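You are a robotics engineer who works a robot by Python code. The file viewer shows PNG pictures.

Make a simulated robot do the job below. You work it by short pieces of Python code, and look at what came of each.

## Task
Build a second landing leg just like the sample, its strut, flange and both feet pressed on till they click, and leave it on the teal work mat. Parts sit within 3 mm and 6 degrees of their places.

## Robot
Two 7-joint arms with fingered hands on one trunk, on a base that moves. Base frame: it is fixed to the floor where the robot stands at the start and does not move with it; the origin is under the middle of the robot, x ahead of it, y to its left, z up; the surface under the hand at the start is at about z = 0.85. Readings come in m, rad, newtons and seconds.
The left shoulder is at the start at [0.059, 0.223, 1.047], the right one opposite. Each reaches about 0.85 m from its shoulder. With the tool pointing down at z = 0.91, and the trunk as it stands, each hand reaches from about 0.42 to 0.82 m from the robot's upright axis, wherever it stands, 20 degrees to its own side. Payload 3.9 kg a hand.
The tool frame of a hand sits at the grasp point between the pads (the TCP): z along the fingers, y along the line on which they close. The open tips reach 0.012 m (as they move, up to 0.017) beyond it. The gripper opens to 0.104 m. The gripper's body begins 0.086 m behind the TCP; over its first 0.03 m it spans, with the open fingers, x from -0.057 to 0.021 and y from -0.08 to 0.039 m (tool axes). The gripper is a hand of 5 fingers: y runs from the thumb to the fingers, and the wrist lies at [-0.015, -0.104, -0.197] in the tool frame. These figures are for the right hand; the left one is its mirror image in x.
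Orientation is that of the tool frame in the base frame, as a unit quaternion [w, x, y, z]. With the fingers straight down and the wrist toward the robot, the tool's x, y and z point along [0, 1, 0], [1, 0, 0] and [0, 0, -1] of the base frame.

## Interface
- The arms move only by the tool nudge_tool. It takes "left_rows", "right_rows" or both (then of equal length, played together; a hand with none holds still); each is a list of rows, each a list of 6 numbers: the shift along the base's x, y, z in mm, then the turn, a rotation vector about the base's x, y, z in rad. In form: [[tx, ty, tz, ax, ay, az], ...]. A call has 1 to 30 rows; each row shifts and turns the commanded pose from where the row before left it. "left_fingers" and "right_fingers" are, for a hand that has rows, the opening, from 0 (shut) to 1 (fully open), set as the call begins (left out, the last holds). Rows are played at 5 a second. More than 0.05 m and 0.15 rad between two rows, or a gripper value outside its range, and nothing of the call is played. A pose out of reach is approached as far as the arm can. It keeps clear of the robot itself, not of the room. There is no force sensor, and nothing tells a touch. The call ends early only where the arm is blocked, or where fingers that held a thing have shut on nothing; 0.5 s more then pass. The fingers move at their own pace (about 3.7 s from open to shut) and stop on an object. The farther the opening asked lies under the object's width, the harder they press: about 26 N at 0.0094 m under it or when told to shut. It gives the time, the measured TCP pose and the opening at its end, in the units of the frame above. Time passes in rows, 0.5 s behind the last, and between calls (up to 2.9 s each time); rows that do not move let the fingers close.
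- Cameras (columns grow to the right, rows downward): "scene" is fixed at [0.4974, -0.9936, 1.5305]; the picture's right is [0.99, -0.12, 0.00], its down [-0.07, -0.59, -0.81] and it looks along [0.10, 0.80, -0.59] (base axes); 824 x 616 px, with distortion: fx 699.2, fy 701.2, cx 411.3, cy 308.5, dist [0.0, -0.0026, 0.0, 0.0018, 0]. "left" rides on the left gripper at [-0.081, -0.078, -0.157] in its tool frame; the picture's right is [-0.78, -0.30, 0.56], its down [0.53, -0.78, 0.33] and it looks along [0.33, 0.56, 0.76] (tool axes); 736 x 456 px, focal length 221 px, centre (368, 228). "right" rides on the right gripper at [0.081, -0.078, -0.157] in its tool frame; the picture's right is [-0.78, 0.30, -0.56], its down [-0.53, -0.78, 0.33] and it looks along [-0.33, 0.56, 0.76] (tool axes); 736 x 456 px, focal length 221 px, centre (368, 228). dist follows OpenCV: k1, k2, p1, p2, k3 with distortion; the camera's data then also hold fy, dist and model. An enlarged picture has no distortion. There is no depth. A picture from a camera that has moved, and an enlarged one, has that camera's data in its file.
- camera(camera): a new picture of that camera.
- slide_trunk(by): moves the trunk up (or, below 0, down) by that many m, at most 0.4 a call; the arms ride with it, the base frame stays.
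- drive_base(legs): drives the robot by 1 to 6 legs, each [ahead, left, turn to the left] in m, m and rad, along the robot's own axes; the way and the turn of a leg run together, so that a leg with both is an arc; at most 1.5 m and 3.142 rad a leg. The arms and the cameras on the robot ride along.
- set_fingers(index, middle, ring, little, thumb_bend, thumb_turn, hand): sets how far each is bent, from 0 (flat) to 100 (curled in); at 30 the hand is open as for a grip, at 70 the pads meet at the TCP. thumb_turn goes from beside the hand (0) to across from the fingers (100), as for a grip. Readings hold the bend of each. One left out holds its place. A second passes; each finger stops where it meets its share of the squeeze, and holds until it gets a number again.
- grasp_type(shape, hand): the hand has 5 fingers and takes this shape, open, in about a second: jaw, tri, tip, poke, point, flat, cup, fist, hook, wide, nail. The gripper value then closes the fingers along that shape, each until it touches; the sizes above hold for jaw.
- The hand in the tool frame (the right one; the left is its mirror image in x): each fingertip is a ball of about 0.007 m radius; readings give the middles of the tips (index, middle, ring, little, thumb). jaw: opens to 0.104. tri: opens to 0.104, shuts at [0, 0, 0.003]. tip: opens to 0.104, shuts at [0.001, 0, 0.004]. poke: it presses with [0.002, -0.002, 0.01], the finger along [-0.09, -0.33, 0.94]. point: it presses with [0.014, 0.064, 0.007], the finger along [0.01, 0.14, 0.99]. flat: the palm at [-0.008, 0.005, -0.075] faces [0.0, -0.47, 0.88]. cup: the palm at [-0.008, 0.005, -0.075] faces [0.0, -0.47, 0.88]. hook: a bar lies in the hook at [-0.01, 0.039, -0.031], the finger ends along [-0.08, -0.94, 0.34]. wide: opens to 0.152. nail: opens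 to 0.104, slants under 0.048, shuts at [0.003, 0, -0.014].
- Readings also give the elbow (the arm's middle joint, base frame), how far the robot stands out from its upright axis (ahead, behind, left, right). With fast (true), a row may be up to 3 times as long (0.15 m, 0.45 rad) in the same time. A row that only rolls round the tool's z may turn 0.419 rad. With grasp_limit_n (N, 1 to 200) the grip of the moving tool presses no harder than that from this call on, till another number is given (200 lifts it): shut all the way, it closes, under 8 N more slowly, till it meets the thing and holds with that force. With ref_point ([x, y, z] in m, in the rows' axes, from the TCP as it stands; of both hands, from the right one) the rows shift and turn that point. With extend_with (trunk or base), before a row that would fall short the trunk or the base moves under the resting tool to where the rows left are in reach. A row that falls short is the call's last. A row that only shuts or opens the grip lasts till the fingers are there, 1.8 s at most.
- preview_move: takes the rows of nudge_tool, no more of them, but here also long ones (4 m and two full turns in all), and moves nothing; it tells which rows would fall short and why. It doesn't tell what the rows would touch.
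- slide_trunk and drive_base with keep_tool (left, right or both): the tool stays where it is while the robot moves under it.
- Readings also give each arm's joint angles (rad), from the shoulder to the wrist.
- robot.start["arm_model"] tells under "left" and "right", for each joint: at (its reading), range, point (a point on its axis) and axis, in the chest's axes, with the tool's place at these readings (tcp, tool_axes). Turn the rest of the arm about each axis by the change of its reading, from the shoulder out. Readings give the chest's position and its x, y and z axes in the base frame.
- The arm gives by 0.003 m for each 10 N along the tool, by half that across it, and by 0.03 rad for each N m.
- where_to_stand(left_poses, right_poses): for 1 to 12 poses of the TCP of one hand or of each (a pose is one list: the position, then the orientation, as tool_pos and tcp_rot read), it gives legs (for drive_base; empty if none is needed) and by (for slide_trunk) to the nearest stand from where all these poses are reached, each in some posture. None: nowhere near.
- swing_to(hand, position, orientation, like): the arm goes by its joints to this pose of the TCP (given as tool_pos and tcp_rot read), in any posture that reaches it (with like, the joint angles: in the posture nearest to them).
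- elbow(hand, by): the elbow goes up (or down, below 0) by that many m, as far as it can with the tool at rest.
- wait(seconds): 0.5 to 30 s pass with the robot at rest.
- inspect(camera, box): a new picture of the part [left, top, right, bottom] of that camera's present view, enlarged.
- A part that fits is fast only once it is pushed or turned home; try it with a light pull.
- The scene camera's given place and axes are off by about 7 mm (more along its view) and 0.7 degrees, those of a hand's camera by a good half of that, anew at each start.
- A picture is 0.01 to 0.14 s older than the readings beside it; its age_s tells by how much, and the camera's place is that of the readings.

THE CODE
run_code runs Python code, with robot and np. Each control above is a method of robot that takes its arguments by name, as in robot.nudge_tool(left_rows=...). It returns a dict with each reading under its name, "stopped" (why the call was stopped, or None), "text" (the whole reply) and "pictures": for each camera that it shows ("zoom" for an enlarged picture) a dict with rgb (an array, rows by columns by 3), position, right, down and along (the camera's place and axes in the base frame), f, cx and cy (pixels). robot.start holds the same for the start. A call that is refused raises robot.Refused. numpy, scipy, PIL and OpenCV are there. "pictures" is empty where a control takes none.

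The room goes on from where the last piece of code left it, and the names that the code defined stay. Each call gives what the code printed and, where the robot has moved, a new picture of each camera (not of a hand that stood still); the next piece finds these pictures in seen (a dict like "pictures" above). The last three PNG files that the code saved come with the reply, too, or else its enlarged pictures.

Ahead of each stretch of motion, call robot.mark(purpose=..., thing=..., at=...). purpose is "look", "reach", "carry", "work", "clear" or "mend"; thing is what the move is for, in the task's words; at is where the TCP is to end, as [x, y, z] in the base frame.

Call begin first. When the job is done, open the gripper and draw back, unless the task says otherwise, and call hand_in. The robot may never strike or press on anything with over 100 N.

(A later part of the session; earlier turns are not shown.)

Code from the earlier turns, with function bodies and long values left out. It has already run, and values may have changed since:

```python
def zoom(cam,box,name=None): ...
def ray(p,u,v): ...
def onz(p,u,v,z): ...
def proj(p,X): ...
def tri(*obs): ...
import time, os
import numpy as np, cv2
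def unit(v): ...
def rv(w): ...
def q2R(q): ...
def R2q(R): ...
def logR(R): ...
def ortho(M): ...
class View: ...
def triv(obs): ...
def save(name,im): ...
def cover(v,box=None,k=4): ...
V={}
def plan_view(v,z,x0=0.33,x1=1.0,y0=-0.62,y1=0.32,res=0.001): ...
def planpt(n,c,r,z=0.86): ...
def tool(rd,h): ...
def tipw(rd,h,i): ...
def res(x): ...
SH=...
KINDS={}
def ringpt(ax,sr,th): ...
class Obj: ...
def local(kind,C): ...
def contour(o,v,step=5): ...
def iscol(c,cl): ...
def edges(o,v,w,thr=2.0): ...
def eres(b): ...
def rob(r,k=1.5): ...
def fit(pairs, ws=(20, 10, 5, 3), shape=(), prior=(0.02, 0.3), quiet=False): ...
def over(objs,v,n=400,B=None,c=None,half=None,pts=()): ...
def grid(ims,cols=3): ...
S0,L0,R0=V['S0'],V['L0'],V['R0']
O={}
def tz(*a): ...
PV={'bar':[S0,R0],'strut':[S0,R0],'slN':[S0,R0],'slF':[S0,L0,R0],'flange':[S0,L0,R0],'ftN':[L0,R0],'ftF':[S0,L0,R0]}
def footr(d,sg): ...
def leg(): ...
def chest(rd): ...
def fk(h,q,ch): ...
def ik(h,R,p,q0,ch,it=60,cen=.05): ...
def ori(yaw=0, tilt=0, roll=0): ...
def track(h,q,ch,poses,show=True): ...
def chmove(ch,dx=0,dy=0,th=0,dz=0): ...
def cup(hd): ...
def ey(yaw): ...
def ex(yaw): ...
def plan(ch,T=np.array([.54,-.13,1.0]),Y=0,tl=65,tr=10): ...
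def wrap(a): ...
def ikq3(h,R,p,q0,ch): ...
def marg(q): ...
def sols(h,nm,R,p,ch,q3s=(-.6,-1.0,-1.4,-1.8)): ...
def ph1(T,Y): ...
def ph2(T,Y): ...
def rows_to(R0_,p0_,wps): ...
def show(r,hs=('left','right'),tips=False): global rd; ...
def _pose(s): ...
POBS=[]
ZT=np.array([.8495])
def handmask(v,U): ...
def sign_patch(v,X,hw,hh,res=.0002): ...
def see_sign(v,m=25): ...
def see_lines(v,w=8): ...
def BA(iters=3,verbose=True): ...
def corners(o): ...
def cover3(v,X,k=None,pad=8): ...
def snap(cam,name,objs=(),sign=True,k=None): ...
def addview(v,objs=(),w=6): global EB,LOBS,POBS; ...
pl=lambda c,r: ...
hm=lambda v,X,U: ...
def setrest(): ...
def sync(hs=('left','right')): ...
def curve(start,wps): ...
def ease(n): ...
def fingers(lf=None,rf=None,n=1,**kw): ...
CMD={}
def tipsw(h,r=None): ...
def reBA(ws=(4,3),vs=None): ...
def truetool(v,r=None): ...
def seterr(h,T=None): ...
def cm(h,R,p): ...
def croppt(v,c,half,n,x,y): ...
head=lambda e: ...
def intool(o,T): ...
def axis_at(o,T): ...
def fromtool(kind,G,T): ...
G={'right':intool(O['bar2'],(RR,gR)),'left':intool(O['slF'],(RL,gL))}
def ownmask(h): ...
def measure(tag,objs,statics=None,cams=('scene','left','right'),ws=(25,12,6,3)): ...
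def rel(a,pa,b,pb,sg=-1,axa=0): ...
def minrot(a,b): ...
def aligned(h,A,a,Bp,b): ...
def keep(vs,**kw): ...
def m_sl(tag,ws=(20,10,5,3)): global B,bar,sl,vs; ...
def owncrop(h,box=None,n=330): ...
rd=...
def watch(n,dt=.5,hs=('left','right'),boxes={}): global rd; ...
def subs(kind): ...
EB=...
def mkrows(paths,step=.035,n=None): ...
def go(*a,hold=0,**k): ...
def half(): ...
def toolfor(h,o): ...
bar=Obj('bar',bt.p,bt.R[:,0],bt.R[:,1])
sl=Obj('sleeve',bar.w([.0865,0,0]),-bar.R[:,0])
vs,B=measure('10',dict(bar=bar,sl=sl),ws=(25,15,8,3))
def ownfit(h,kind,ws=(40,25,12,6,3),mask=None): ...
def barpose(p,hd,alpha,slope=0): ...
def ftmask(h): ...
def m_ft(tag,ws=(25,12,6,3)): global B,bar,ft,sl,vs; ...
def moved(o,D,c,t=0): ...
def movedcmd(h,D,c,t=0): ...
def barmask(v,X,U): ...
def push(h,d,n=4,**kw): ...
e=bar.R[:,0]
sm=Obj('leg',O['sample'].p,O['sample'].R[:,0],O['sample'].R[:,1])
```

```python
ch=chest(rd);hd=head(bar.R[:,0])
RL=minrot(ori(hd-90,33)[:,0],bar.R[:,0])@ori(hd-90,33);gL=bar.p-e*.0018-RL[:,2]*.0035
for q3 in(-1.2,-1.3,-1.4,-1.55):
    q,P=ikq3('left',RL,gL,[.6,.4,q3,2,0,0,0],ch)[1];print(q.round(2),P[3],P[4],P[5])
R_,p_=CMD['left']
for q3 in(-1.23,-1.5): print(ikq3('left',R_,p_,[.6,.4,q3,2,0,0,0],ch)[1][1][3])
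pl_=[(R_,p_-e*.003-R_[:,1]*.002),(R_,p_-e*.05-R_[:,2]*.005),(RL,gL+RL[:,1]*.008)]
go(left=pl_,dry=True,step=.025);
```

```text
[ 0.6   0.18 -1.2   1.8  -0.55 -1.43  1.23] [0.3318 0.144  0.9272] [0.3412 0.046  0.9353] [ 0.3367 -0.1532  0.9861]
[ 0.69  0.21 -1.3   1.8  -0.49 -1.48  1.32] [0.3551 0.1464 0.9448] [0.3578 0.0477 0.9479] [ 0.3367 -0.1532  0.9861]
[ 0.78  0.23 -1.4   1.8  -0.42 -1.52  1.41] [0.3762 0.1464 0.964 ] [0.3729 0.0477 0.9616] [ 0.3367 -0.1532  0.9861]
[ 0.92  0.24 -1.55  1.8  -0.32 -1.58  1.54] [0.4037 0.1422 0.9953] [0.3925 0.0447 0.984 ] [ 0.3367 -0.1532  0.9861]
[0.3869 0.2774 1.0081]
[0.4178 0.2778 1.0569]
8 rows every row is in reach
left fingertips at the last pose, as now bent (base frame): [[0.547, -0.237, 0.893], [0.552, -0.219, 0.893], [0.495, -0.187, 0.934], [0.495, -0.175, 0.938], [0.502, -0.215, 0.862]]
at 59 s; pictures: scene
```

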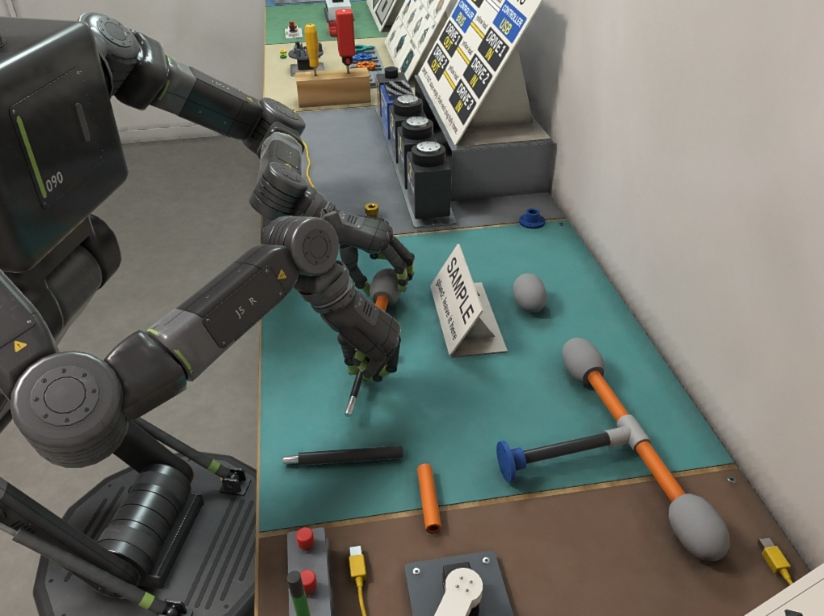

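```python
robot.mark(purpose='reach',thing='tee of the crossbar (handover to the left hand)',at=gL.tolist())
r=go(left=[pl_[0]],lf=.53,n=3,check=False,tips=True)
r=robot.elbow(hand='left',by=.04);show(r,['left']);sync(['left'])
R_,p_=CMD['left']
pl_=[(R_,p_-e*.05-R_[:,2]*.004),(RL,gL+RL[:,1]*.008)]
r=go(left=pl_,step=.028,tips=True)
save('o.png',robot.camera(camera='right')['pictures']['right']['rgb'])
```

```text
t 60.5 stopped None base [0.0621, -0.0468, -0.294] chest [0.044, -0.0432, 1.1971]
left [0.5618, -0.0828, 0.8812] [0.127, 0.791, 0.586, 0.12] w 0.0561 tri [49.0, 49.0, 95.0, 97.0, 48.0, 100.0] q [0.819, 0.649, -1.248, 2.065, -0.012, -1.415, 1.286] elbow [0.3895, 0.2731, 1.0107]
   tips [[-0.0087, 0.0342, 0.0045], [0.0085, 0.0338, 0.0045], [0.0248, -0.0068, -0.0563], [0.0354, -0.0091, -0.0621], [0.0004, -0.0362, 0.0036]]
left joints allow a turn about the tool's z of : [4.538, -1.396]
    left meas-cmd mm [-0.2 -0.9  0.8] deg [-0.13  0.06  0.1 ]
t 61.5 stopped None base [0.0621, -0.0468, -0.294] chest [0.0439, -0.0432, 1.1978]
left [0.5614, -0.0832, 0.8811] [0.128, 0.791, 0.586, 0.12] w 0.0561 tri [49.0, 49.0, 95.0, 96.0, 48.0, 100.0] q [1.007, 0.679, -1.471, 2.065, 0.044, -1.412, 1.454] elbow [0.4159, 0.2751, 1.0524]
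t 63.7 stopped None base [0.0621, -0.0468, -0.294] chest [0.0443, -0.0453, 1.1971]
left [0.5272, -0.2204, 0.8819] [0.219, 0.769, 0.574, 0.176] w 0.0556 tri [49.0, 49.0, 95.0, 96.0, 48.0, 100.0] q [0.981, 0.246, -1.587, 1.806, -0.264, -1.585, 1.574] elbow [0.4156, 0.1408, 1.0118]
   tips [[-0.0087, 0.0342, 0.0045], [0.0079, 0.0347, 0.0039], [0.0248, -0.0068, -0.0563], [0.0354, -0.0091, -0.0621], [0.0004, -0.0362, 0.0036]]
left joints allow a turn about the tool's z of : [1.92, -1.222]
    left meas-cmd mm [0.2 0.8 0.2] deg [ 0.17  0.34 -0.27]
at 64 s; pictures: scene, left, o.png
```

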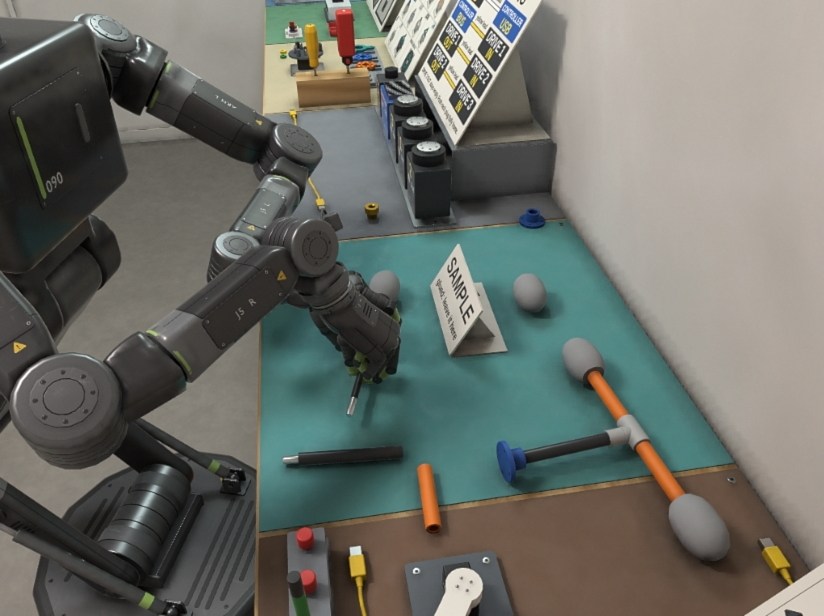

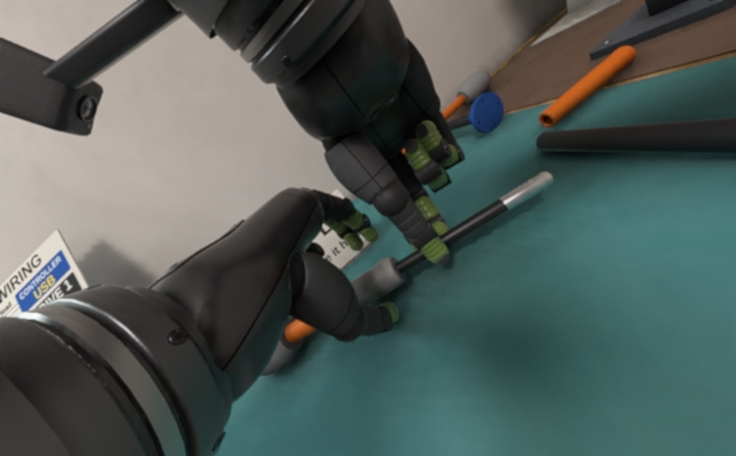

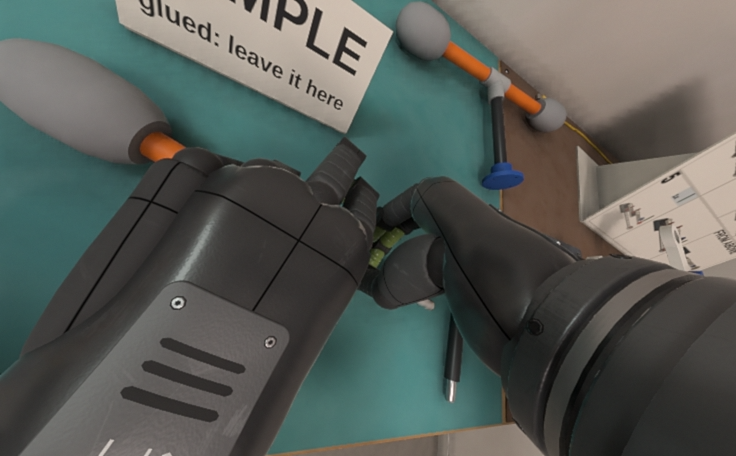

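```python
SH.update(dF=.1102,dF2=.1102,dsl=.0666,dsl2=.0666)
KINDS['barF']=lambda:subs('bar')[:1]+subs('bar')[2:5]+[leg()[2],leg()[4]]
def bfmask(v,X,U):
    if v.cam=='left': return (X[:,0]<.004)&~((X[:,0]<-.04)&(X[:,0]>-.07))
    if v.cam=='right': return X[:,0]>.1
    return (X[:,0]<-.11)|(X[:,0]>.14)
bar=Obj('barF',bar.p,bar.R[:,0],bar.R[:,1]);bar.mask=bfmask;ey0=bar.R[:,1].copy()
vs,B=measure('17',dict(bar=bar),dict(left=['slN']),ws=(20,10,5,3))
bar=Obj('barF',bar.p,bar.R[:,0],ey0)
print(axis_at(bar,truetool(vs[1])),intool(bar,truetool(vs[1])))
save('o.png',grid([over(bar,v,430) for v in vs]))
```

```text
left d [ 0.2 -0.2 -0.2  0.4  0.6 -0.1] sign 0
right d [-0.9 -0.1 -0.5  0.5 -1.2 -0.8] sign 2
barF p=[ 0.522  -0.2196  0.8731] ex=[0.2568 0.9665 0.0022] (head 75.12 el 0.12) ey=[ 0.8795 -0.2327 -0.4152] [('scene', 115, 0.29), ('left', 360, 0.63), ('right', 205, 0.58)]
('axis crosses x=0 at', array([ 0. , -9.1,  4.6]), 's', np.float64(0.4), 'dir', array([ 0.9996, -0.029 ,  0.0014])) (array([[ 0.9996,  0.0141, -0.0254],
       [-0.029 ,  0.5256, -0.8503],
       [ 0.0014,  0.8506,  0.5258]]), array([-0.0004, -0.0091,  0.0046]))
at 64 s; pictures: o.png
```

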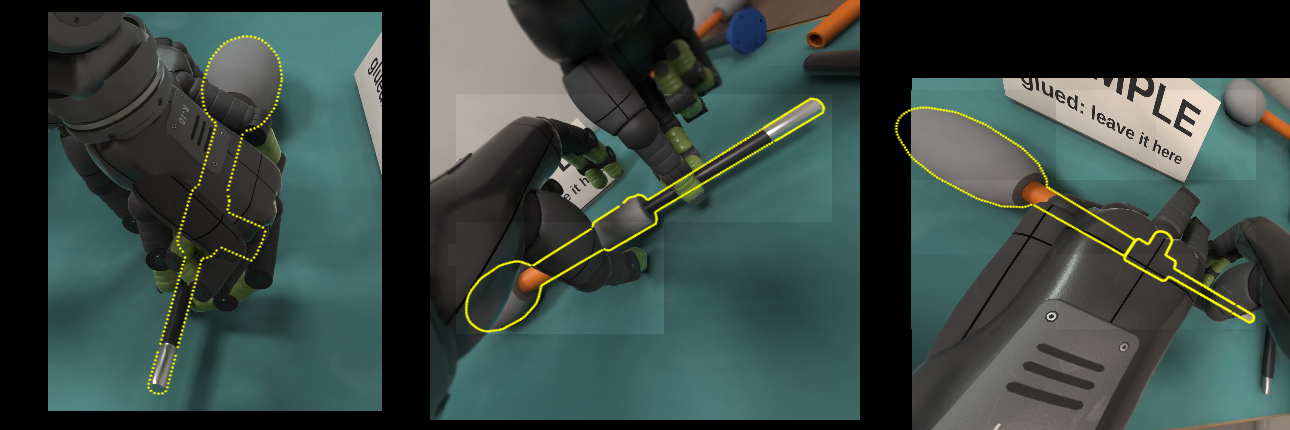

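```python
seterr('left',truetool(vs[1]));seterr('right',truetool(vs[2]))
RL=minrot(RL[:,0],bar.R[:,0])@RL;gL=bar.p-RL@np.array([0,-.0005,.0033])
G['left']=intool(bar,(RL,gL))
r=go(left=[cm('left',RL,gL)],lf=0,n=5,hold=1,grasp_limit_n=15,check=False,tips=True)
print(O['slN'])
```

```text
err left [0.1 0.4 0.2] [ 0.15  0.35 -0.3 ]
err right [1.1 0.9 0.8] [0.14 0.09 0.13]
t 67.2 stopped None base [0.0622, -0.0468, -0.294] chest [0.0444, -0.0453, 1.1972]
left [0.524, -0.2192, 0.88] [0.229, 0.756, 0.586, 0.182] w 0.0132 tri [67.0, 66.0, 100.0, 100.0, 56.0, 100.0] q [0.958, 0.236, -1.592, 1.801, -0.311, -1.616, 1.6] elbow [0.4106, 0.1376, 1.0043]
   tips [[-0.01, 0.009, 0.0053], [0.0082, 0.0108, 0.0052], [0.0251, -0.005, -0.0644], [0.0363, -0.0048, -0.0707], [0.0002, -0.0242, 0.0033]]
left joints allow a turn about the tool's z of : [1.92, -1.047]
    left meas-cmd mm [3.4 0.5 4. ] deg [ 0.16 -0.68  0.25]
sleeve p=[ 0.5714 -0.4859  0.8579] ex=[ 0.0262  0.9997 -0.0004] (head 88.50 el -0.02) ey=[-0.9739  0.0257  0.2257]
at 67 s; pictures: scene, left
```

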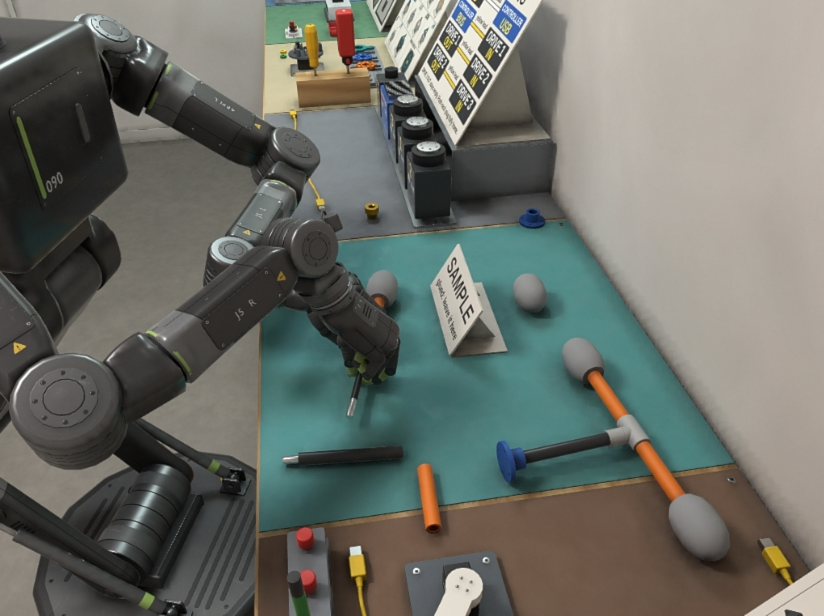

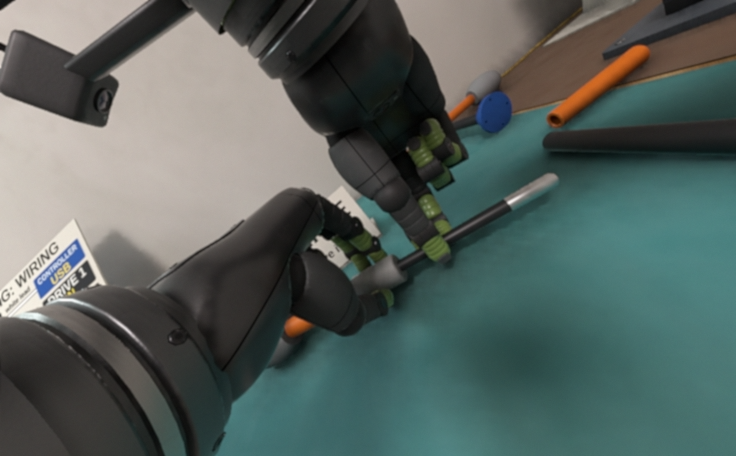

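```python
bar=Obj('barF',bar.p,bar.R[:,0],bar.R[:,1]);bar.mask=bfmask
vs,B=measure('18',dict(bar=bar),dict(left=['slN']),ws=(30,20,10,5,3))
print(axis_at(bar,truetool(vs[1])),intool(bar,truetool(vs[1])),axis_at(bar,truetool(vs[2])));show(rd,['right'],True)
cover(vs[1],(320,210,430,330),6)
save('o.png',grid([over(bar,v,430) for v in vs[:2]]+[over([],vs[1],430,c=tool(rd,'left')[1],half=.045,pts=tipsw('left'))]))
```

```text
left d [ 0.1  0.4 -0.3 -0.1  0.6  0.2] sign 0
right d [ 0.7 -0.3 -0.6  0.9  0.3  0.3] sign 2
barF p=[ 0.5202 -0.2199  0.8723] ex=[0.2444 0.9696 0.0105] (head 75.85 el 0.60) ey=[ 0.942  -0.2349 -0.2396] [('scene', 110, 0.37), ('left', 328, 0.5), ('right', 192, 1.34)]
('axis crosses x=0 at', array([ 0. , -6.7,  4.3]), 's', np.float64(1.6), 'dir', array([ 1.    , -0.0007, -0.0051])) (array([[ 1.    ,  0.0042,  0.0029],
       [-0.0007,  0.6712, -0.7413],
       [-0.0051,  0.7413,  0.6712]]), array([-0.0016, -0.0067,  0.0044])) ('axis crosses x=0 at', array([ 0. , -2.9,  5.1]), 's', np.float64(-54.4), 'dir', array([ 0.9992, -0.008 ,  0.0403]))
t 67.2 stopped None base [0.0622, -0.0468, -0.294] chest [0.0444, -0.0453, 1.1972]
right [0.5102, -0.2736, 0.8752] [-0.103, 0.787, 0.606, -0.049] w 0.0028 tri [69.0, 69.0, 100.0, 100.0, 67.0, 100.0] q [1.016, 0.496, -1.126, 1.719, 0.749, -1.503, 1.018] elbow [0.2189, -0.4752, 1.0437]
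   tips [[0.0106, 0.0078, 0.004], [-0.0083, 0.0081, 0.0038], [-0.0242, -0.0036, -0.0651], [-0.0366, -0.0049, -0.0699], [-0.0021, -0.0124, 0.0029]]
left joints allow a turn about the tool's z of : [1.92, -1.047]
at 67 s; pictures: o.png
```

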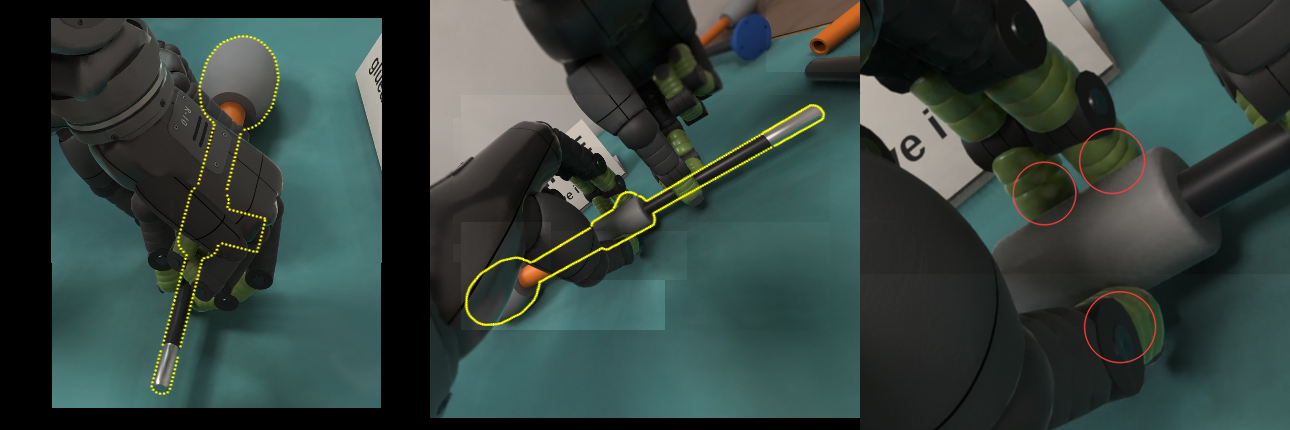

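```python
bar=Obj('barF',bar.p,bar.R[:,0],rv(bar.R[:,0]*np.radians(-2))@ey0);keep(vs,left=bar)
Rl,pl0=CMD['left'];Rr,pr0=CMD['right']
RR=ori(head(O['slN'].R[:,0])-90,2);gR=O['slN'].w([-.016,0,0]);gR[2]=.859+.0035+.0004
robot.mark(purpose='reach',thing='second orange sleeve',at=gR.tolist())
r=go(left=[(Rl,pl0+np.array([.0042,.0005,.0052]))],right=[(Rr,pr0-Rr[:,1]*.002)],rf=.28,n=3,check=False,tips=True)
Rr,pr0=CMD['right']
r=go(right=[(Rr,pr0+[0,-.006,.025]),(ori(-8,-2),[.55,-.42,.91]),(RR,gR+[0,0,.025])],step=.035)
print(rd['left_fingertips'],rd['left_tool_pos'],CMD['left'][1])
save('o.png',robot.camera(camera='left')['pictures']['left']['rgb'])
```

```text
t 69.1 stopped None base [0.0621, -0.0468, -0.294] chest [0.0443, -0.0454, 1.1971]
left [0.5255, -0.2188, 0.8812] [0.225, 0.758, 0.586, 0.178] w 0.0132 tri [68.0, 68.0, 100.0, 100.0, 56.0, 100.0] q [0.962, 0.241, -1.583, 1.808, -0.293, -1.611, 1.593] elbow [0.4096, 0.141, 1.0056]
   tips [[-0.0099, 0.0068, 0.0042], [0.0088, 0.0097, 0.0038], [0.0252, -0.0042, -0.0664], [0.0363, -0.0048, -0.0707], [0.0, -0.0257, 0.0027]]
right [0.5082, -0.2726, 0.8763] [-0.104, 0.787, 0.606, -0.049] w 0.0283 tri [59.0, 59.0, 95.0, 97.0, 59.0, 100.0] q [1.016, 0.496, -1.124, 1.726, 0.749, -1.508, 1.021] elbow [0.2185, -0.4735, 1.0446]
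   tips [[0.0091, 0.0227, 0.0044], [-0.0087, 0.0213, 0.0036], [-0.0253, -0.0067, -0.0553], [-0.0363, -0.0072, -0.0631], [-0.0001, -0.0226, 0.0027]]
left joints allow a turn about the tool's z of : [1.92, -1.222]
right joints allow a turn about the tool's z of : [2.269, -2.443]
    left meas-cmd mm [0.7 0.4 0. ] deg [ 0.29 -0.03  0.09]
    right meas-cmd mm [ 0.5 -0.1  0.5] deg [0.08 0.08 0.07]
t 71.7 stopped None base [0.0621, -0.0468, -0.294] chest [0.043, -0.046, 1.1987]
right [0.5703, -0.5008, 0.8877] [0.01, 0.716, 0.698, 0.015] w 0.0283 tri [59.0, 59.0, 95.0, 96.0, 59.0, 100.0] q [1.037, 0.78, -1.012, 1.346, 1.028, -0.949, 0.22] elbow [0.1581, -0.5386, 1.0773]
right joints allow a turn about the tool's z of : [2.094, -1.222]
    right meas-cmd mm [-0.8  1.1 -0.2] deg [ 0.43 -0.03 -0.04]
[[-0.0099, 0.0068, 0.0042], [0.0088, 0.0097, 0.0038], [0.0252, -0.0042, -0.0664], [0.0363, -0.0048, -0.0707], [-0.001, -0.0258, 0.0034]] [0.5255, -0.2189, 0.8813] [ 0.5248 -0.2192  0.8812]
at 72 s; pictures: scene, right, o.png
```

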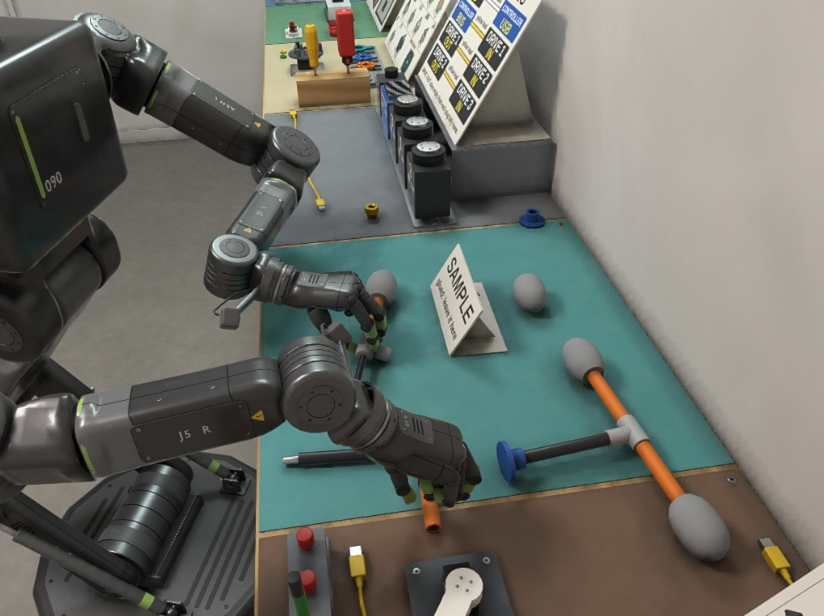

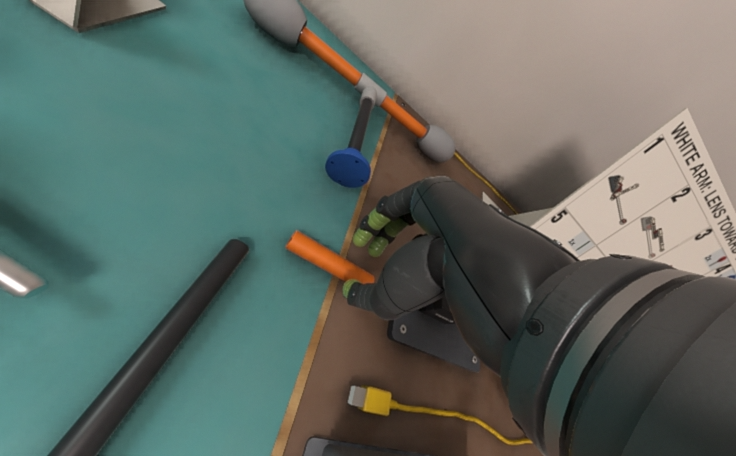

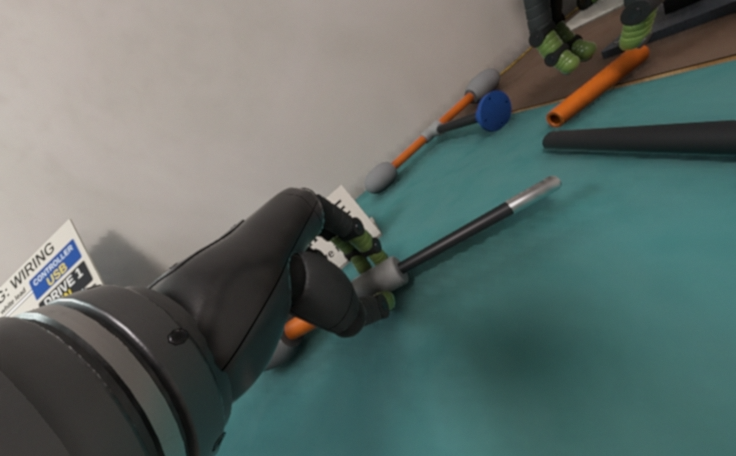

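```python
def bfmask(v,X,U):
    if v.cam=='left': return (X[:,0]<.004)
    if v.cam=='right': return handmask(v,U)&(X[:,0]<.03)
    return ((X[:,0]<-.015)&(X[:,0]>-.06))|(X[:,0]>.14)|(X[:,1]>.02)&(X[:,0]<.02)
bar=fromtool('barF',G['left'],tool(rd,'left'));bar.mask=bfmask
O['slN'].mask=hm
vs,B=measure('19',dict(bar=bar),dict(left=['slN','sample'],right=['slN','sample','strut']),ws=(30,20,10,5,3))
keep(vs,left=bar);print(G['left'],axis_at(O['slN'],truetool(vs[2])),O['slN'],O['strut'],ZT)
save('o.png',grid([over(bar,v,400) for v in vs[:2]]+[over(O['slN'],vs[2],400),over([],vs[2],400,c=O['sample'].w([0,.172,0]),half=.035)],4))
```

```text
left d [ 0.1  0.1 -0.3  0.1  0.1  0.5] sign 0
right d [-0.2  0.7  0.  -0.4 -0.7 -1. ] sign 0
barF p=[ 0.5199 -0.2204  0.8753] ex=[ 0.2376  0.9714 -0.0017] (head 76.26 el -0.10) ey=[ 0.8676 -0.213  -0.4493] [('scene', 102, 0.47), ('left', 133, 1.28), ('right', 35, 0.44)]
(array([[ 0.9999,  0.0091, -0.0139],
       [-0.0166,  0.5022, -0.8646],
       [-0.0009,  0.8647,  0.5023]]), array([-0.0028, -0.0073,  0.0023])) ('axis crosses x=0 at', array([ 0. ,  0.7, 29.1]), 's', np.float64(-15.4), 'dir', array([ 1.    , -0.0012,  0.0074])) sleeve p=[ 0.5717 -0.4854  0.8581] ex=[ 0.0236  0.9997 -0.0001] (head 88.65 el -0.00) ey=[-0.964   0.0228  0.2651] strut p=[ 0.4194 -0.4052  0.8572] ex=[-0.9988  0.0496  0.0009] (head 177.16 el 0.05) ey=[-0.0492 -0.994   0.0979] [0.849]
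at 72 s; pictures: o.png
```

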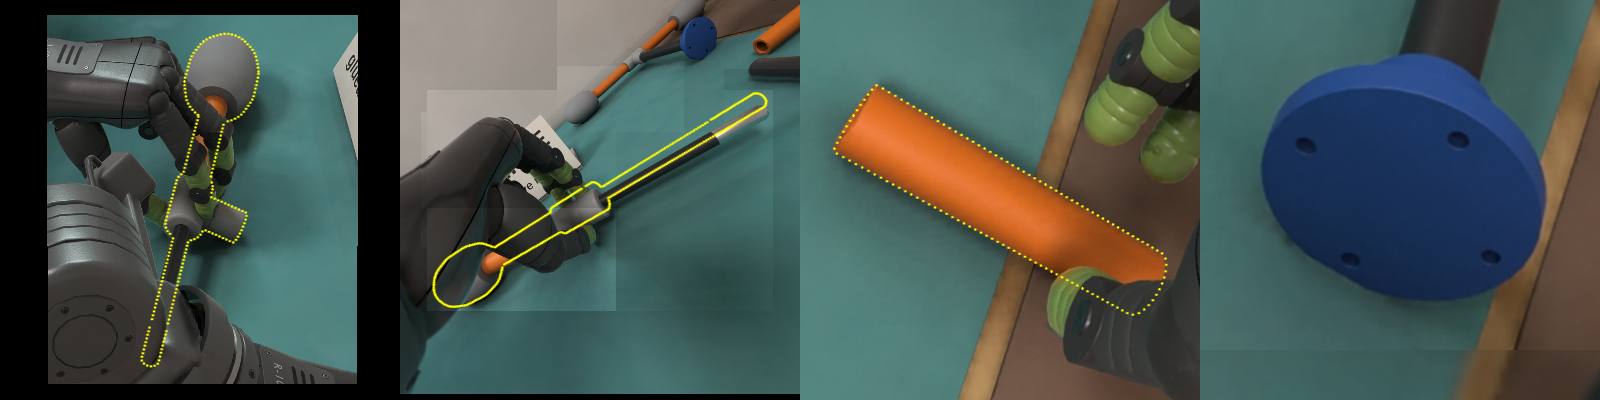

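```python
rng=np.random.default_rng(0)
def score(o,vs):
    return sum((np.abs(eres(b))<1.5).sum() for v in vs for b in [edges(o,v,3)] if b)
_fit=fit
def mfit(o,vs,ws=(20,10,5,3),n=6,sp=.003,sr=.03):
    R0_,p0_=o.R.copy(),o.p.copy();best=None
    for i in range(n):
        o.R=R0_@rv(rng.normal(size=3)*sr*(i>0));o.p=p0_+rng.normal(size=3)*sp*(i>0)
        try: _fit([(o,vs)],ws=ws,quiet=True)
        except Exception as ex_: continue
        sc=score(o,vs)
        if best is None or sc>best[0]: best=(sc,o.R.copy(),o.p.copy())
    o.R,o.p=best[1],best[2]
def settle(vs,objs):
    for w in(5,3):
        for v in vs:
            if v.cam=='scene': EB[:]=[b for b in EB if b['v'] is not v]+[b for o in objs for b in [edges(o,v,w)] if b]
            else: addview(v,[O[k] for k in PV if v in PV[k]],w)
        BA(iters=2,verbose=False)
    for v in vs:
        if v.cam!='scene': print(v.cam,'d',(v.d*1000).round(1),'sign',sum(p[1] is v for p in POBS))
    B=[b for b in EB if b['v'] in vs]
    for o in objs: print(o,[(b['v'].cam,len(b['E']),round(float(np.median(np.abs(eres(b)))),2)) for b in B if b['o'] is o])
    return B
def measure(tag,objs,statics=None,cams=('scene','left','right'),ws=(25,12,6,3),n=6):
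    statics=statics or {}
    vs=[snap(c,c[0].upper()+tag,list(objs.values())+[O[k] for k in statics.get(c,[])]) for c in cams]
    for v in vs:
        for k in statics.get(v.cam,[]): PV[k].append(v)
        if v.cam!='scene': addview(v,[O[k] for k in statics.get(v.cam,[])],8)
    BA(iters=2,verbose=False)
    for k,o in objs.items(): O[k+tag]=o;PV[k+tag]=list(vs);mfit(o,vs,ws,n)
    return vs,settle(vs,list(objs.values()))
t=time.time();mfit(bar,vs,n=10);B=settle(vs,[bar]);print(time.time()-t)
keep(vs,left=bar);print(G['left'],axis_at(O['slN'],truetool(vs[2])),ZT)
def onplane(v,uv,p,n):
    o,d=v.ray(uv);return o+d*((p-o)@n)/(d@n)
sm=O['sample'];c=sm.w([0,.172,0]);H=[sm.R.T@(onplane(vs[2],croppt(vs[2],c,.035,400,x-1200,y),sm.w([0,.1724,0]),sm.R[:,1])-sm.p) for x,y in[(1305,146),(1458,141),(1490,257),(1350,259)]];print(np.array(H)*1000)
save('o.png',grid([over(bar,v,400) for v in vs[:2]],2))
```

```text
left d [ 0.2  0.1 -0.3 -0.   0.   0.2] sign 0
right d [-0.2  0.7  0.1 -0.4 -0.7 -1. ] sign 0
barF p=[ 0.5186 -0.2175  0.8714] ex=[0.2473 0.9688 0.0134] (head 75.68 el 0.77) ey=[ 0.8987 -0.2242 -0.3768] [('scene', 155, 0.24), ('left', 431, 0.56), ('right', 80, 0.18)]
7.771494150161743
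(array([[ 1.    ,  0.0065,  0.0051],
       [ 0.0005,  0.5694, -0.8221],
       [-0.0083,  0.8221,  0.5693]]), array([-0.0003, -0.011 ,  0.0045])) ('axis crosses x=0 at', array([ 0. ,  0.6, 29.1]), 's', np.float64(-15.4), 'dir', array([ 1.    , -0.0012,  0.0073])) [0.849]
[[ 18.604  172.4     -0.2552]
 [ -0.5753 172.4     18.6345]
 [-19.564  172.4     -0.2915]
 [ -0.4669 172.4    -19.1393]]
at 72 s; pictures: o.png
```

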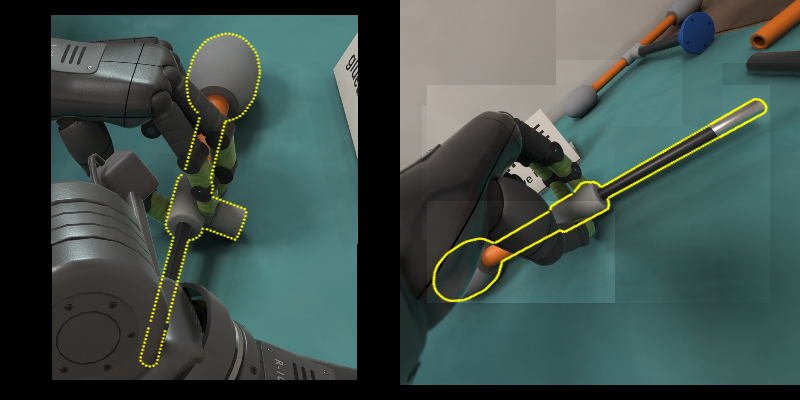

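```python
seterr('left',truetool(vs[1]));seterr('right',truetool(vs[2]))
RR=ori(head(O['slN'].R[:,0])-90,2);gR=O['slN'].w([-.016,0,0])-RR[:,2]*.0039
bt=barpose([.52,-.095,.879],80,23,.5);tL=toolfor('left',bt);Rl,pl0=CMD['left']
robot.mark(purpose='reach',thing='second orange sleeve (the left hand brings the crossbar clear of the strut)',at=gR.tolist())
r=go(left=[(Rl,pl0+[0,.008,.008]),cm('left',*tL)],right=[cm('right',RR,gR)],step=.028,tips=True)
r=fingers(rf=0,n=1,grasp_limit_n=10)
G['right']=intool(O['slN'],tool(rd,'right'));print(G['right'])
```

```text
err left [ 0.4  0.2 -0. ] [0.34 0.15 0.02]
err right [-1.4  1.  -0.7] [0.42 0.03 0.  ]
t 73.5 stopped None base [0.0621, -0.0468, -0.294] chest [0.0429, -0.0436, 1.1973]
left [0.5262, -0.0945, 0.8884] [0.215, 0.737, 0.615, 0.177] w 0.0131 tri [70.0, 69.0, 100.0, 100.0, 55.0, 100.0] q [0.92, 0.579, -1.578, 2.128, -0.316, -1.658, 1.627] elbow [0.4029, 0.2484, 1.0176]
   tips [[-0.0105, 0.0054, 0.0036], [0.0092, 0.008, 0.0033], [0.0252, -0.0042, -0.0664], [0.0363, -0.0048, -0.0707], [0.0003, -0.0261, 0.0034]]
right [0.5729, -0.5022, 0.8631] [0.011, 0.714, 0.7, 0.01] w 0.0283 tri [59.0, 59.0, 95.0, 96.0, 59.0, 100.0] q [1.009, 0.759, -1.021, 1.295, 1.021, -0.897, 0.187] elbow [0.1602, -0.5336, 1.0665]
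   tips [[0.0091, 0.0227, 0.0044], [-0.0087, 0.0213, 0.0036], [-0.0253, -0.0067, -0.0553], [-0.0369, -0.0076, -0.0621], [-0.0001, -0.0226, 0.0027]]
left joints allow a turn about the tool's z of : [1.92, -1.222]
right joints allow a turn about the tool's z of : [2.094, -1.047]
    left meas-cmd mm [-0.3  1.7 -0.3] deg [ 0.05  0.14 -0.12]
    right meas-cmd mm [0.3 0.1 0.3] deg [0.37 0.33 0.22]
t 75.1 stopped None base [0.0621, -0.0468, -0.294] chest [0.0429, -0.0435, 1.1973]
right [0.5728, -0.5023, 0.8635] [0.012, 0.715, 0.699, 0.011] w 0.0118 tri [65.0, 65.0, 99.0, 100.0, 66.0, 100.0] q [1.009, 0.759, -1.021, 1.297, 1.019, -0.899, 0.188] elbow [0.1561, -0.5338, 1.0682]
   tips [[0.009, 0.0127, 0.004], [-0.0071, 0.0124, 0.0044], [-0.0254, -0.0072, -0.0615], [-0.0365, -0.0068, -0.0672], [0.0001, -0.0149, 0.0028]]
right joints allow a turn about the tool's z of : [2.094, -1.047]
(array([[ 1.    ,  0.0007, -0.0013],
       [ 0.001 , -0.9533,  0.3021],
       [-0.0011, -0.3021, -0.9533]]), array([ 0.0169, -0.0017,  0.0053]))
at 75 s; pictures: scene, right, left
```

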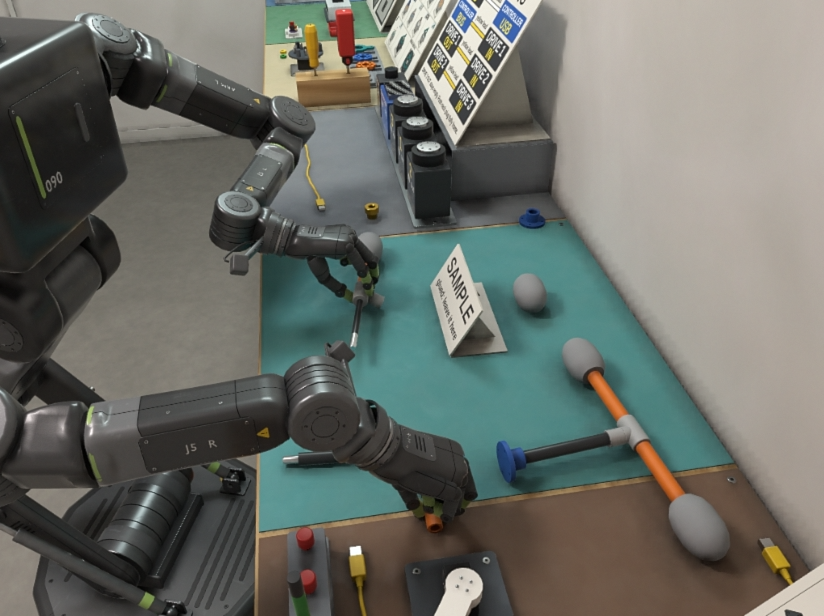

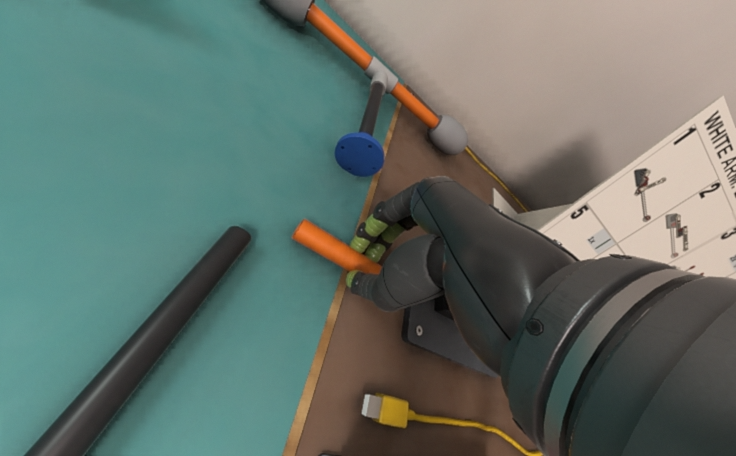

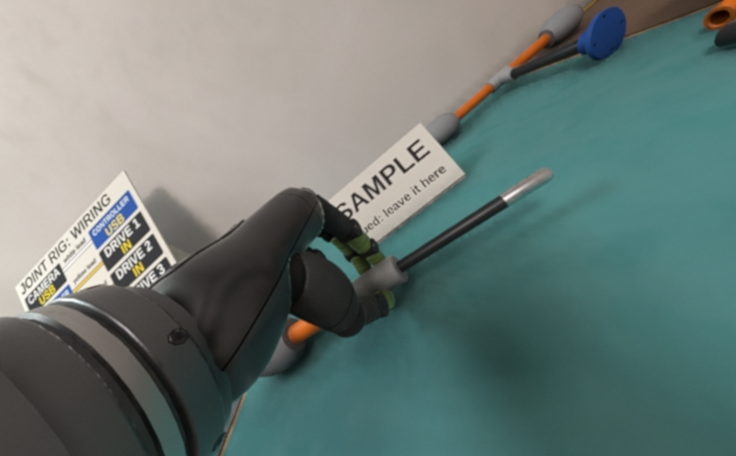

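```python
def bfmask(v,X,U):
    if v.cam=='left': return (X[:,0]<.004)
    if v.cam=='right': return (X[:,0]<-.015)
    return (X[:,0]<-.015)|(X[:,1]>.02)&(X[:,0]<.02)
bar=fromtool('barF',G['left'],tool(rd,'left'));bar.mask=bfmask
vs,B=measure('20',dict(bar=bar),cams=('scene','left'),ws=(30,20,10,5,3));keep(vs,left=bar);print(G['left'],bar.w([.141,0,0]))
im=ownfit('right','sleeve',(15,8,3),lambda v,X,U:X[:,0]>0)
seterr('right');e=bar.R[:,0]
RR=ori(head(e)-90,0);RR=minrot(RR@G['right'][0][:,0],e)@RR;pR=bar.w([-.140-.008-SH['Lsl'],0,0])-RR@G['right'][1];print(pR)
save('o.png',grid([over(bar,v,400) for v in vs]+[im]))
```

```text
left d [ 0.4 -0.2  0.2  0.2  0.7 -0.2] sign 4
barF p=[ 0.5208 -0.0957  0.8793] ex=[ 0.1577  0.9868 -0.0378] (head 80.92 el -2.17) ey=[ 0.8671 -0.1567 -0.4728] [('scene', 147, 0.24), ('left', 429, 0.53)]
(array([[ 0.999 ,  0.0004, -0.0447],
       [-0.0391,  0.4919, -0.8698],
       [ 0.0216,  0.8707,  0.4914]]), array([-0.0016, -0.0093,  0.0043])) [0.543  0.0434 0.874 ]
right ('axis crosses x=0 at', array([ 0. , -1.4,  7. ]), 's', np.float64(-17.1), 'dir', array([ 0.9999, -0.0141, -0.0088])) [(130, 0.11)] sleeve p=[ 0.5718 -0.4852  0.8565] ex=[0.0082 0.9999 0.0073] (head 89.53 el 0.42) ey=[-0.9644  0.006   0.2644]
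err right [0.2 0.  0.7] [0.37 0.17 0.06]
[ 0.4893 -0.3011  0.8942]
at 75 s; pictures: o.png
```

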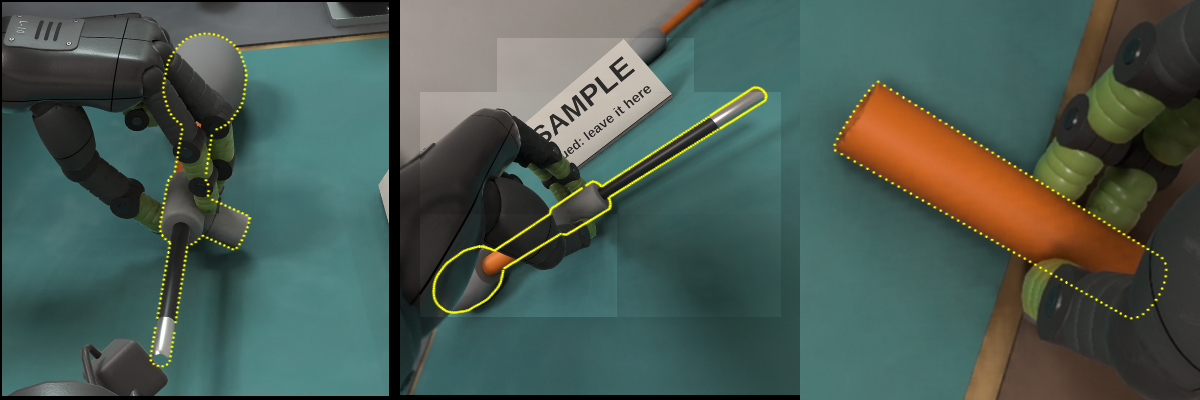

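```python
G['right']=(G['right'][0],G['right'][1]+np.array([0,-.0003,-.0013]));pR=bar.w([-.140-.007-SH['Lsl'],0,0])-RR@G['right'][1]
Rr,pr0=CMD['right']
robot.mark(purpose='carry',thing='second orange sleeve to the right end of the crossbar',at=pR.tolist())
r=go(right=[(Rr,pr0+[0,.004,.03]),(RR,pR-e*.05+[.012,0,.008]),cm('right',RR,pR)],step=.035,tips=True)
def m_sl2(tag,ws=(20,10,5,3)):
    global bar,sl,vs,B
    bar=fromtool('barF',G['left'],tool(rd,'left'));bar.mask=lambda v,X,U:bfmask(v,X,U) if v.cam!='scene' else X[:,0]>-.05
    sl=fromtool('sleeve',G['right'],tool(rd,'right'));sl.mask=lambda v,X,U:(X[:,0]>0)|(v.cam!='right')
    vs,B=measure(tag,dict(bar=bar,sl=sl),ws=ws)
    rel(bar,[-SH['Lb'],0,0],sl,[SH['Lsl'],0,0],1)
    print(axis_at(bar,truetool(vs[1])),axis_at(sl,truetool(vs[2])));keep(vs,right=sl,left=bar)
    save('o.png',grid([over([bar,sl],v,450,c=bar.w([-.14,0,0]),half=.06) for v in vs]))
m_sl2('21')
```

```text
t 77.4 stopped None base [0.0621, -0.0468, -0.294] chest [0.0447, -0.0442, 1.1974]
right [0.49, -0.3005, 0.8928] [0.016, 0.766, 0.643, -0.018] w 0.0119 tri [65.0, 65.0, 100.0, 100.0, 65.0, 100.0] q [0.951, 0.627, -1.131, 1.962, 0.525, -1.473, 1.0] elbow [0.1826, -0.5019, 1.04]
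   tips [[0.009, 0.0127, 0.004], [-0.0071, 0.0124, 0.0044], [-0.0249, -0.0035, -0.0663], [-0.0368, -0.0057, -0.0707], [0.0007, -0.014, 0.003]]
right joints allow a turn about the tool's z of : [1.92, -3.665]
    right meas-cmd mm [ 0.5 -0.3  0.6] deg [ 0.28  0.15 -0.03]
left d [ 0.3 -0.3  0.3 -0.4  0.7 -0.8] sign 4
right d [-0.7  0.  -0.8  0.5 -0.9 -0.2] sign 3
barF p=[ 0.5209 -0.0947  0.8792] ex=[ 0.2307  0.9722 -0.0394] (head 76.65 el -2.26) ey=[ 0.8537 -0.2217 -0.4712] [('scene', 152, 0.44), ('left', 418, 0.79), ('right', 337, 0.31)]
sleeve p=[ 0.4927 -0.2824  0.8855] ex=[ 0.1677  0.9851 -0.0371] (head 80.34 el -2.12) ey=[-0.954   0.1716  0.2459] [('scene', 48, 0.63), ('left', 145, 0.29), ('right', 130, 0.3)]
offset in first frame mm [-6.03 12.07 -5.25] axis [ 0.9979 -0.0578  0.0283] angle 3.69
('axis crosses x=0 at', array([ 0. , -9.4,  4.4]), 's', np.float64(1.0), 'dir', array([0.9976, 0.0279, 0.0638])) ('axis crosses x=0 at', array([0. , 0.3, 6.8]), 's', np.float64(-17.7), 'dir', array([ 0.9999, -0.0048, -0.0103]))
at 77 s; pictures: scene, right, o.png
```

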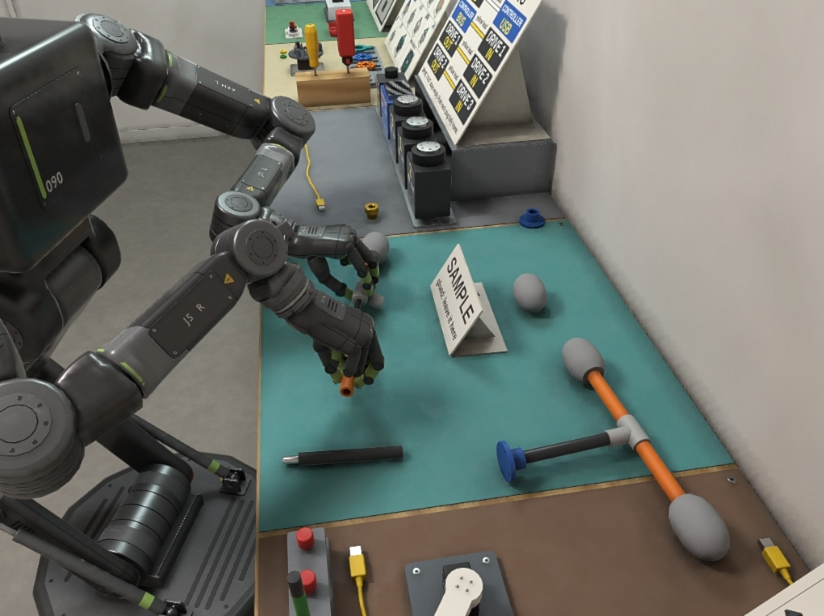

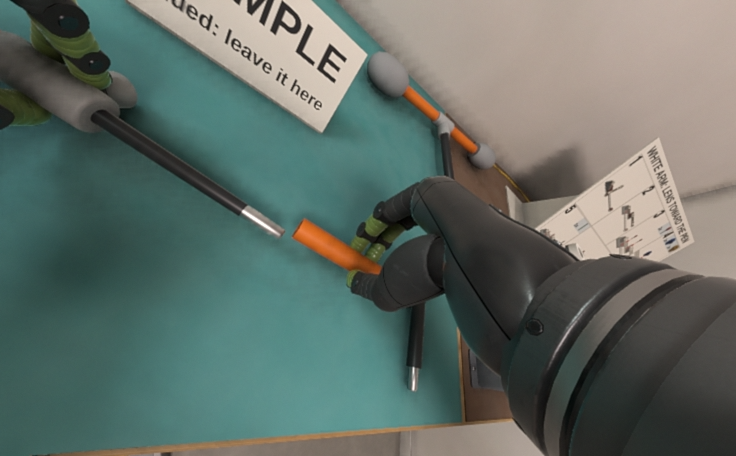

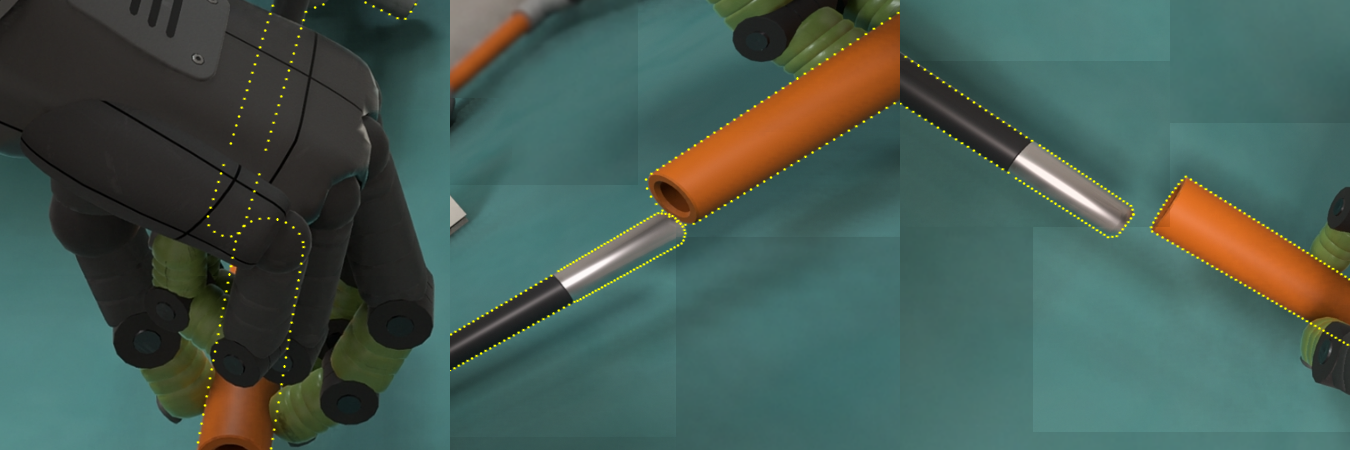

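```python
print(rd['left_fingertips'])
e=bar.R[:,0]
tg=aligned('right',sl.w([SH['Lsl'],0,0]),sl.R[:,0],bar.w([-SH['Lb']-.0025,0,0]),e)
r=go(right=[tg],n=3);print(rd['left_fingertips'])
m_sl2('22')
```

```text
[[-0.0082, 0.0075, 0.0053], [0.0092, 0.0093, 0.0039], [0.0252, -0.0042, -0.0664], [0.0363, -0.0048, -0.0707], [0.0008, -0.0255, 0.0029]]
t 78.5 stopped None base [0.0621, -0.0468, -0.294] chest [0.0447, -0.0442, 1.1974]
right [0.4738, -0.293, 0.8938] [0.019, 0.785, 0.619, -0.018] w 0.0119 tri [65.0, 65.0, 100.0, 100.0, 65.0, 100.0] q [0.93, 0.62, -1.136, 2.026, 0.478, -1.557, 1.086] elbow [0.1788, -0.5022, 1.031]
right joints allow a turn about the tool's z of : [1.745, -3.84]
    right meas-cmd mm [ 0.1 -0.1  0.6] deg [ 0.16 -0.05  0.16]
[[-0.0082, 0.0075, 0.0053], [0.0092, 0.0093, 0.0039], [0.0252, -0.0042, -0.0664], [0.0363, -0.0048, -0.0707], [0.0008, -0.0255, 0.0029]]
left d [-1.1 -0.   0.2 -0.1 -1.7 -0.8] sign 4
right d [ 0.3 -0.3  0.5  0.1  0.7 -0.1] sign 3
barF p=[ 0.5208 -0.0947  0.8792] ex=[ 0.2339  0.9714 -0.0401] (head 76.46 el -2.30) ey=[ 0.8518 -0.2246 -0.4733] [('scene', 158, 0.39), ('left', 429, 0.52), ('right', 351, 0.33)]
sleeve p=[ 0.4769 -0.2759  0.8868] ex=[ 0.2209  0.9746 -0.037 ] (head 77.23 el -2.12) ey=[-0.792   0.2014  0.5763] [('scene', 46, 0.2), ('left', 148, 0.25), ('right', 130, 0.27)]
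offset in first frame mm [-3.24 -0.82  0.14] axis [ 0.9999 -0.0132  0.0036] angle 0.79
('axis crosses x=0 at', array([ 0. , -9.9,  5.4]), 's', np.float64(2.9), 'dir', array([0.9972, 0.0308, 0.0679])) ('axis crosses x=0 at', array([ 0. , -1.4,  6.3]), 's', np.float64(-18.1), 'dir', array([ 0.9998, -0.0126, -0.0154]))
at 79 s; pictures: scene, right, o.png
```

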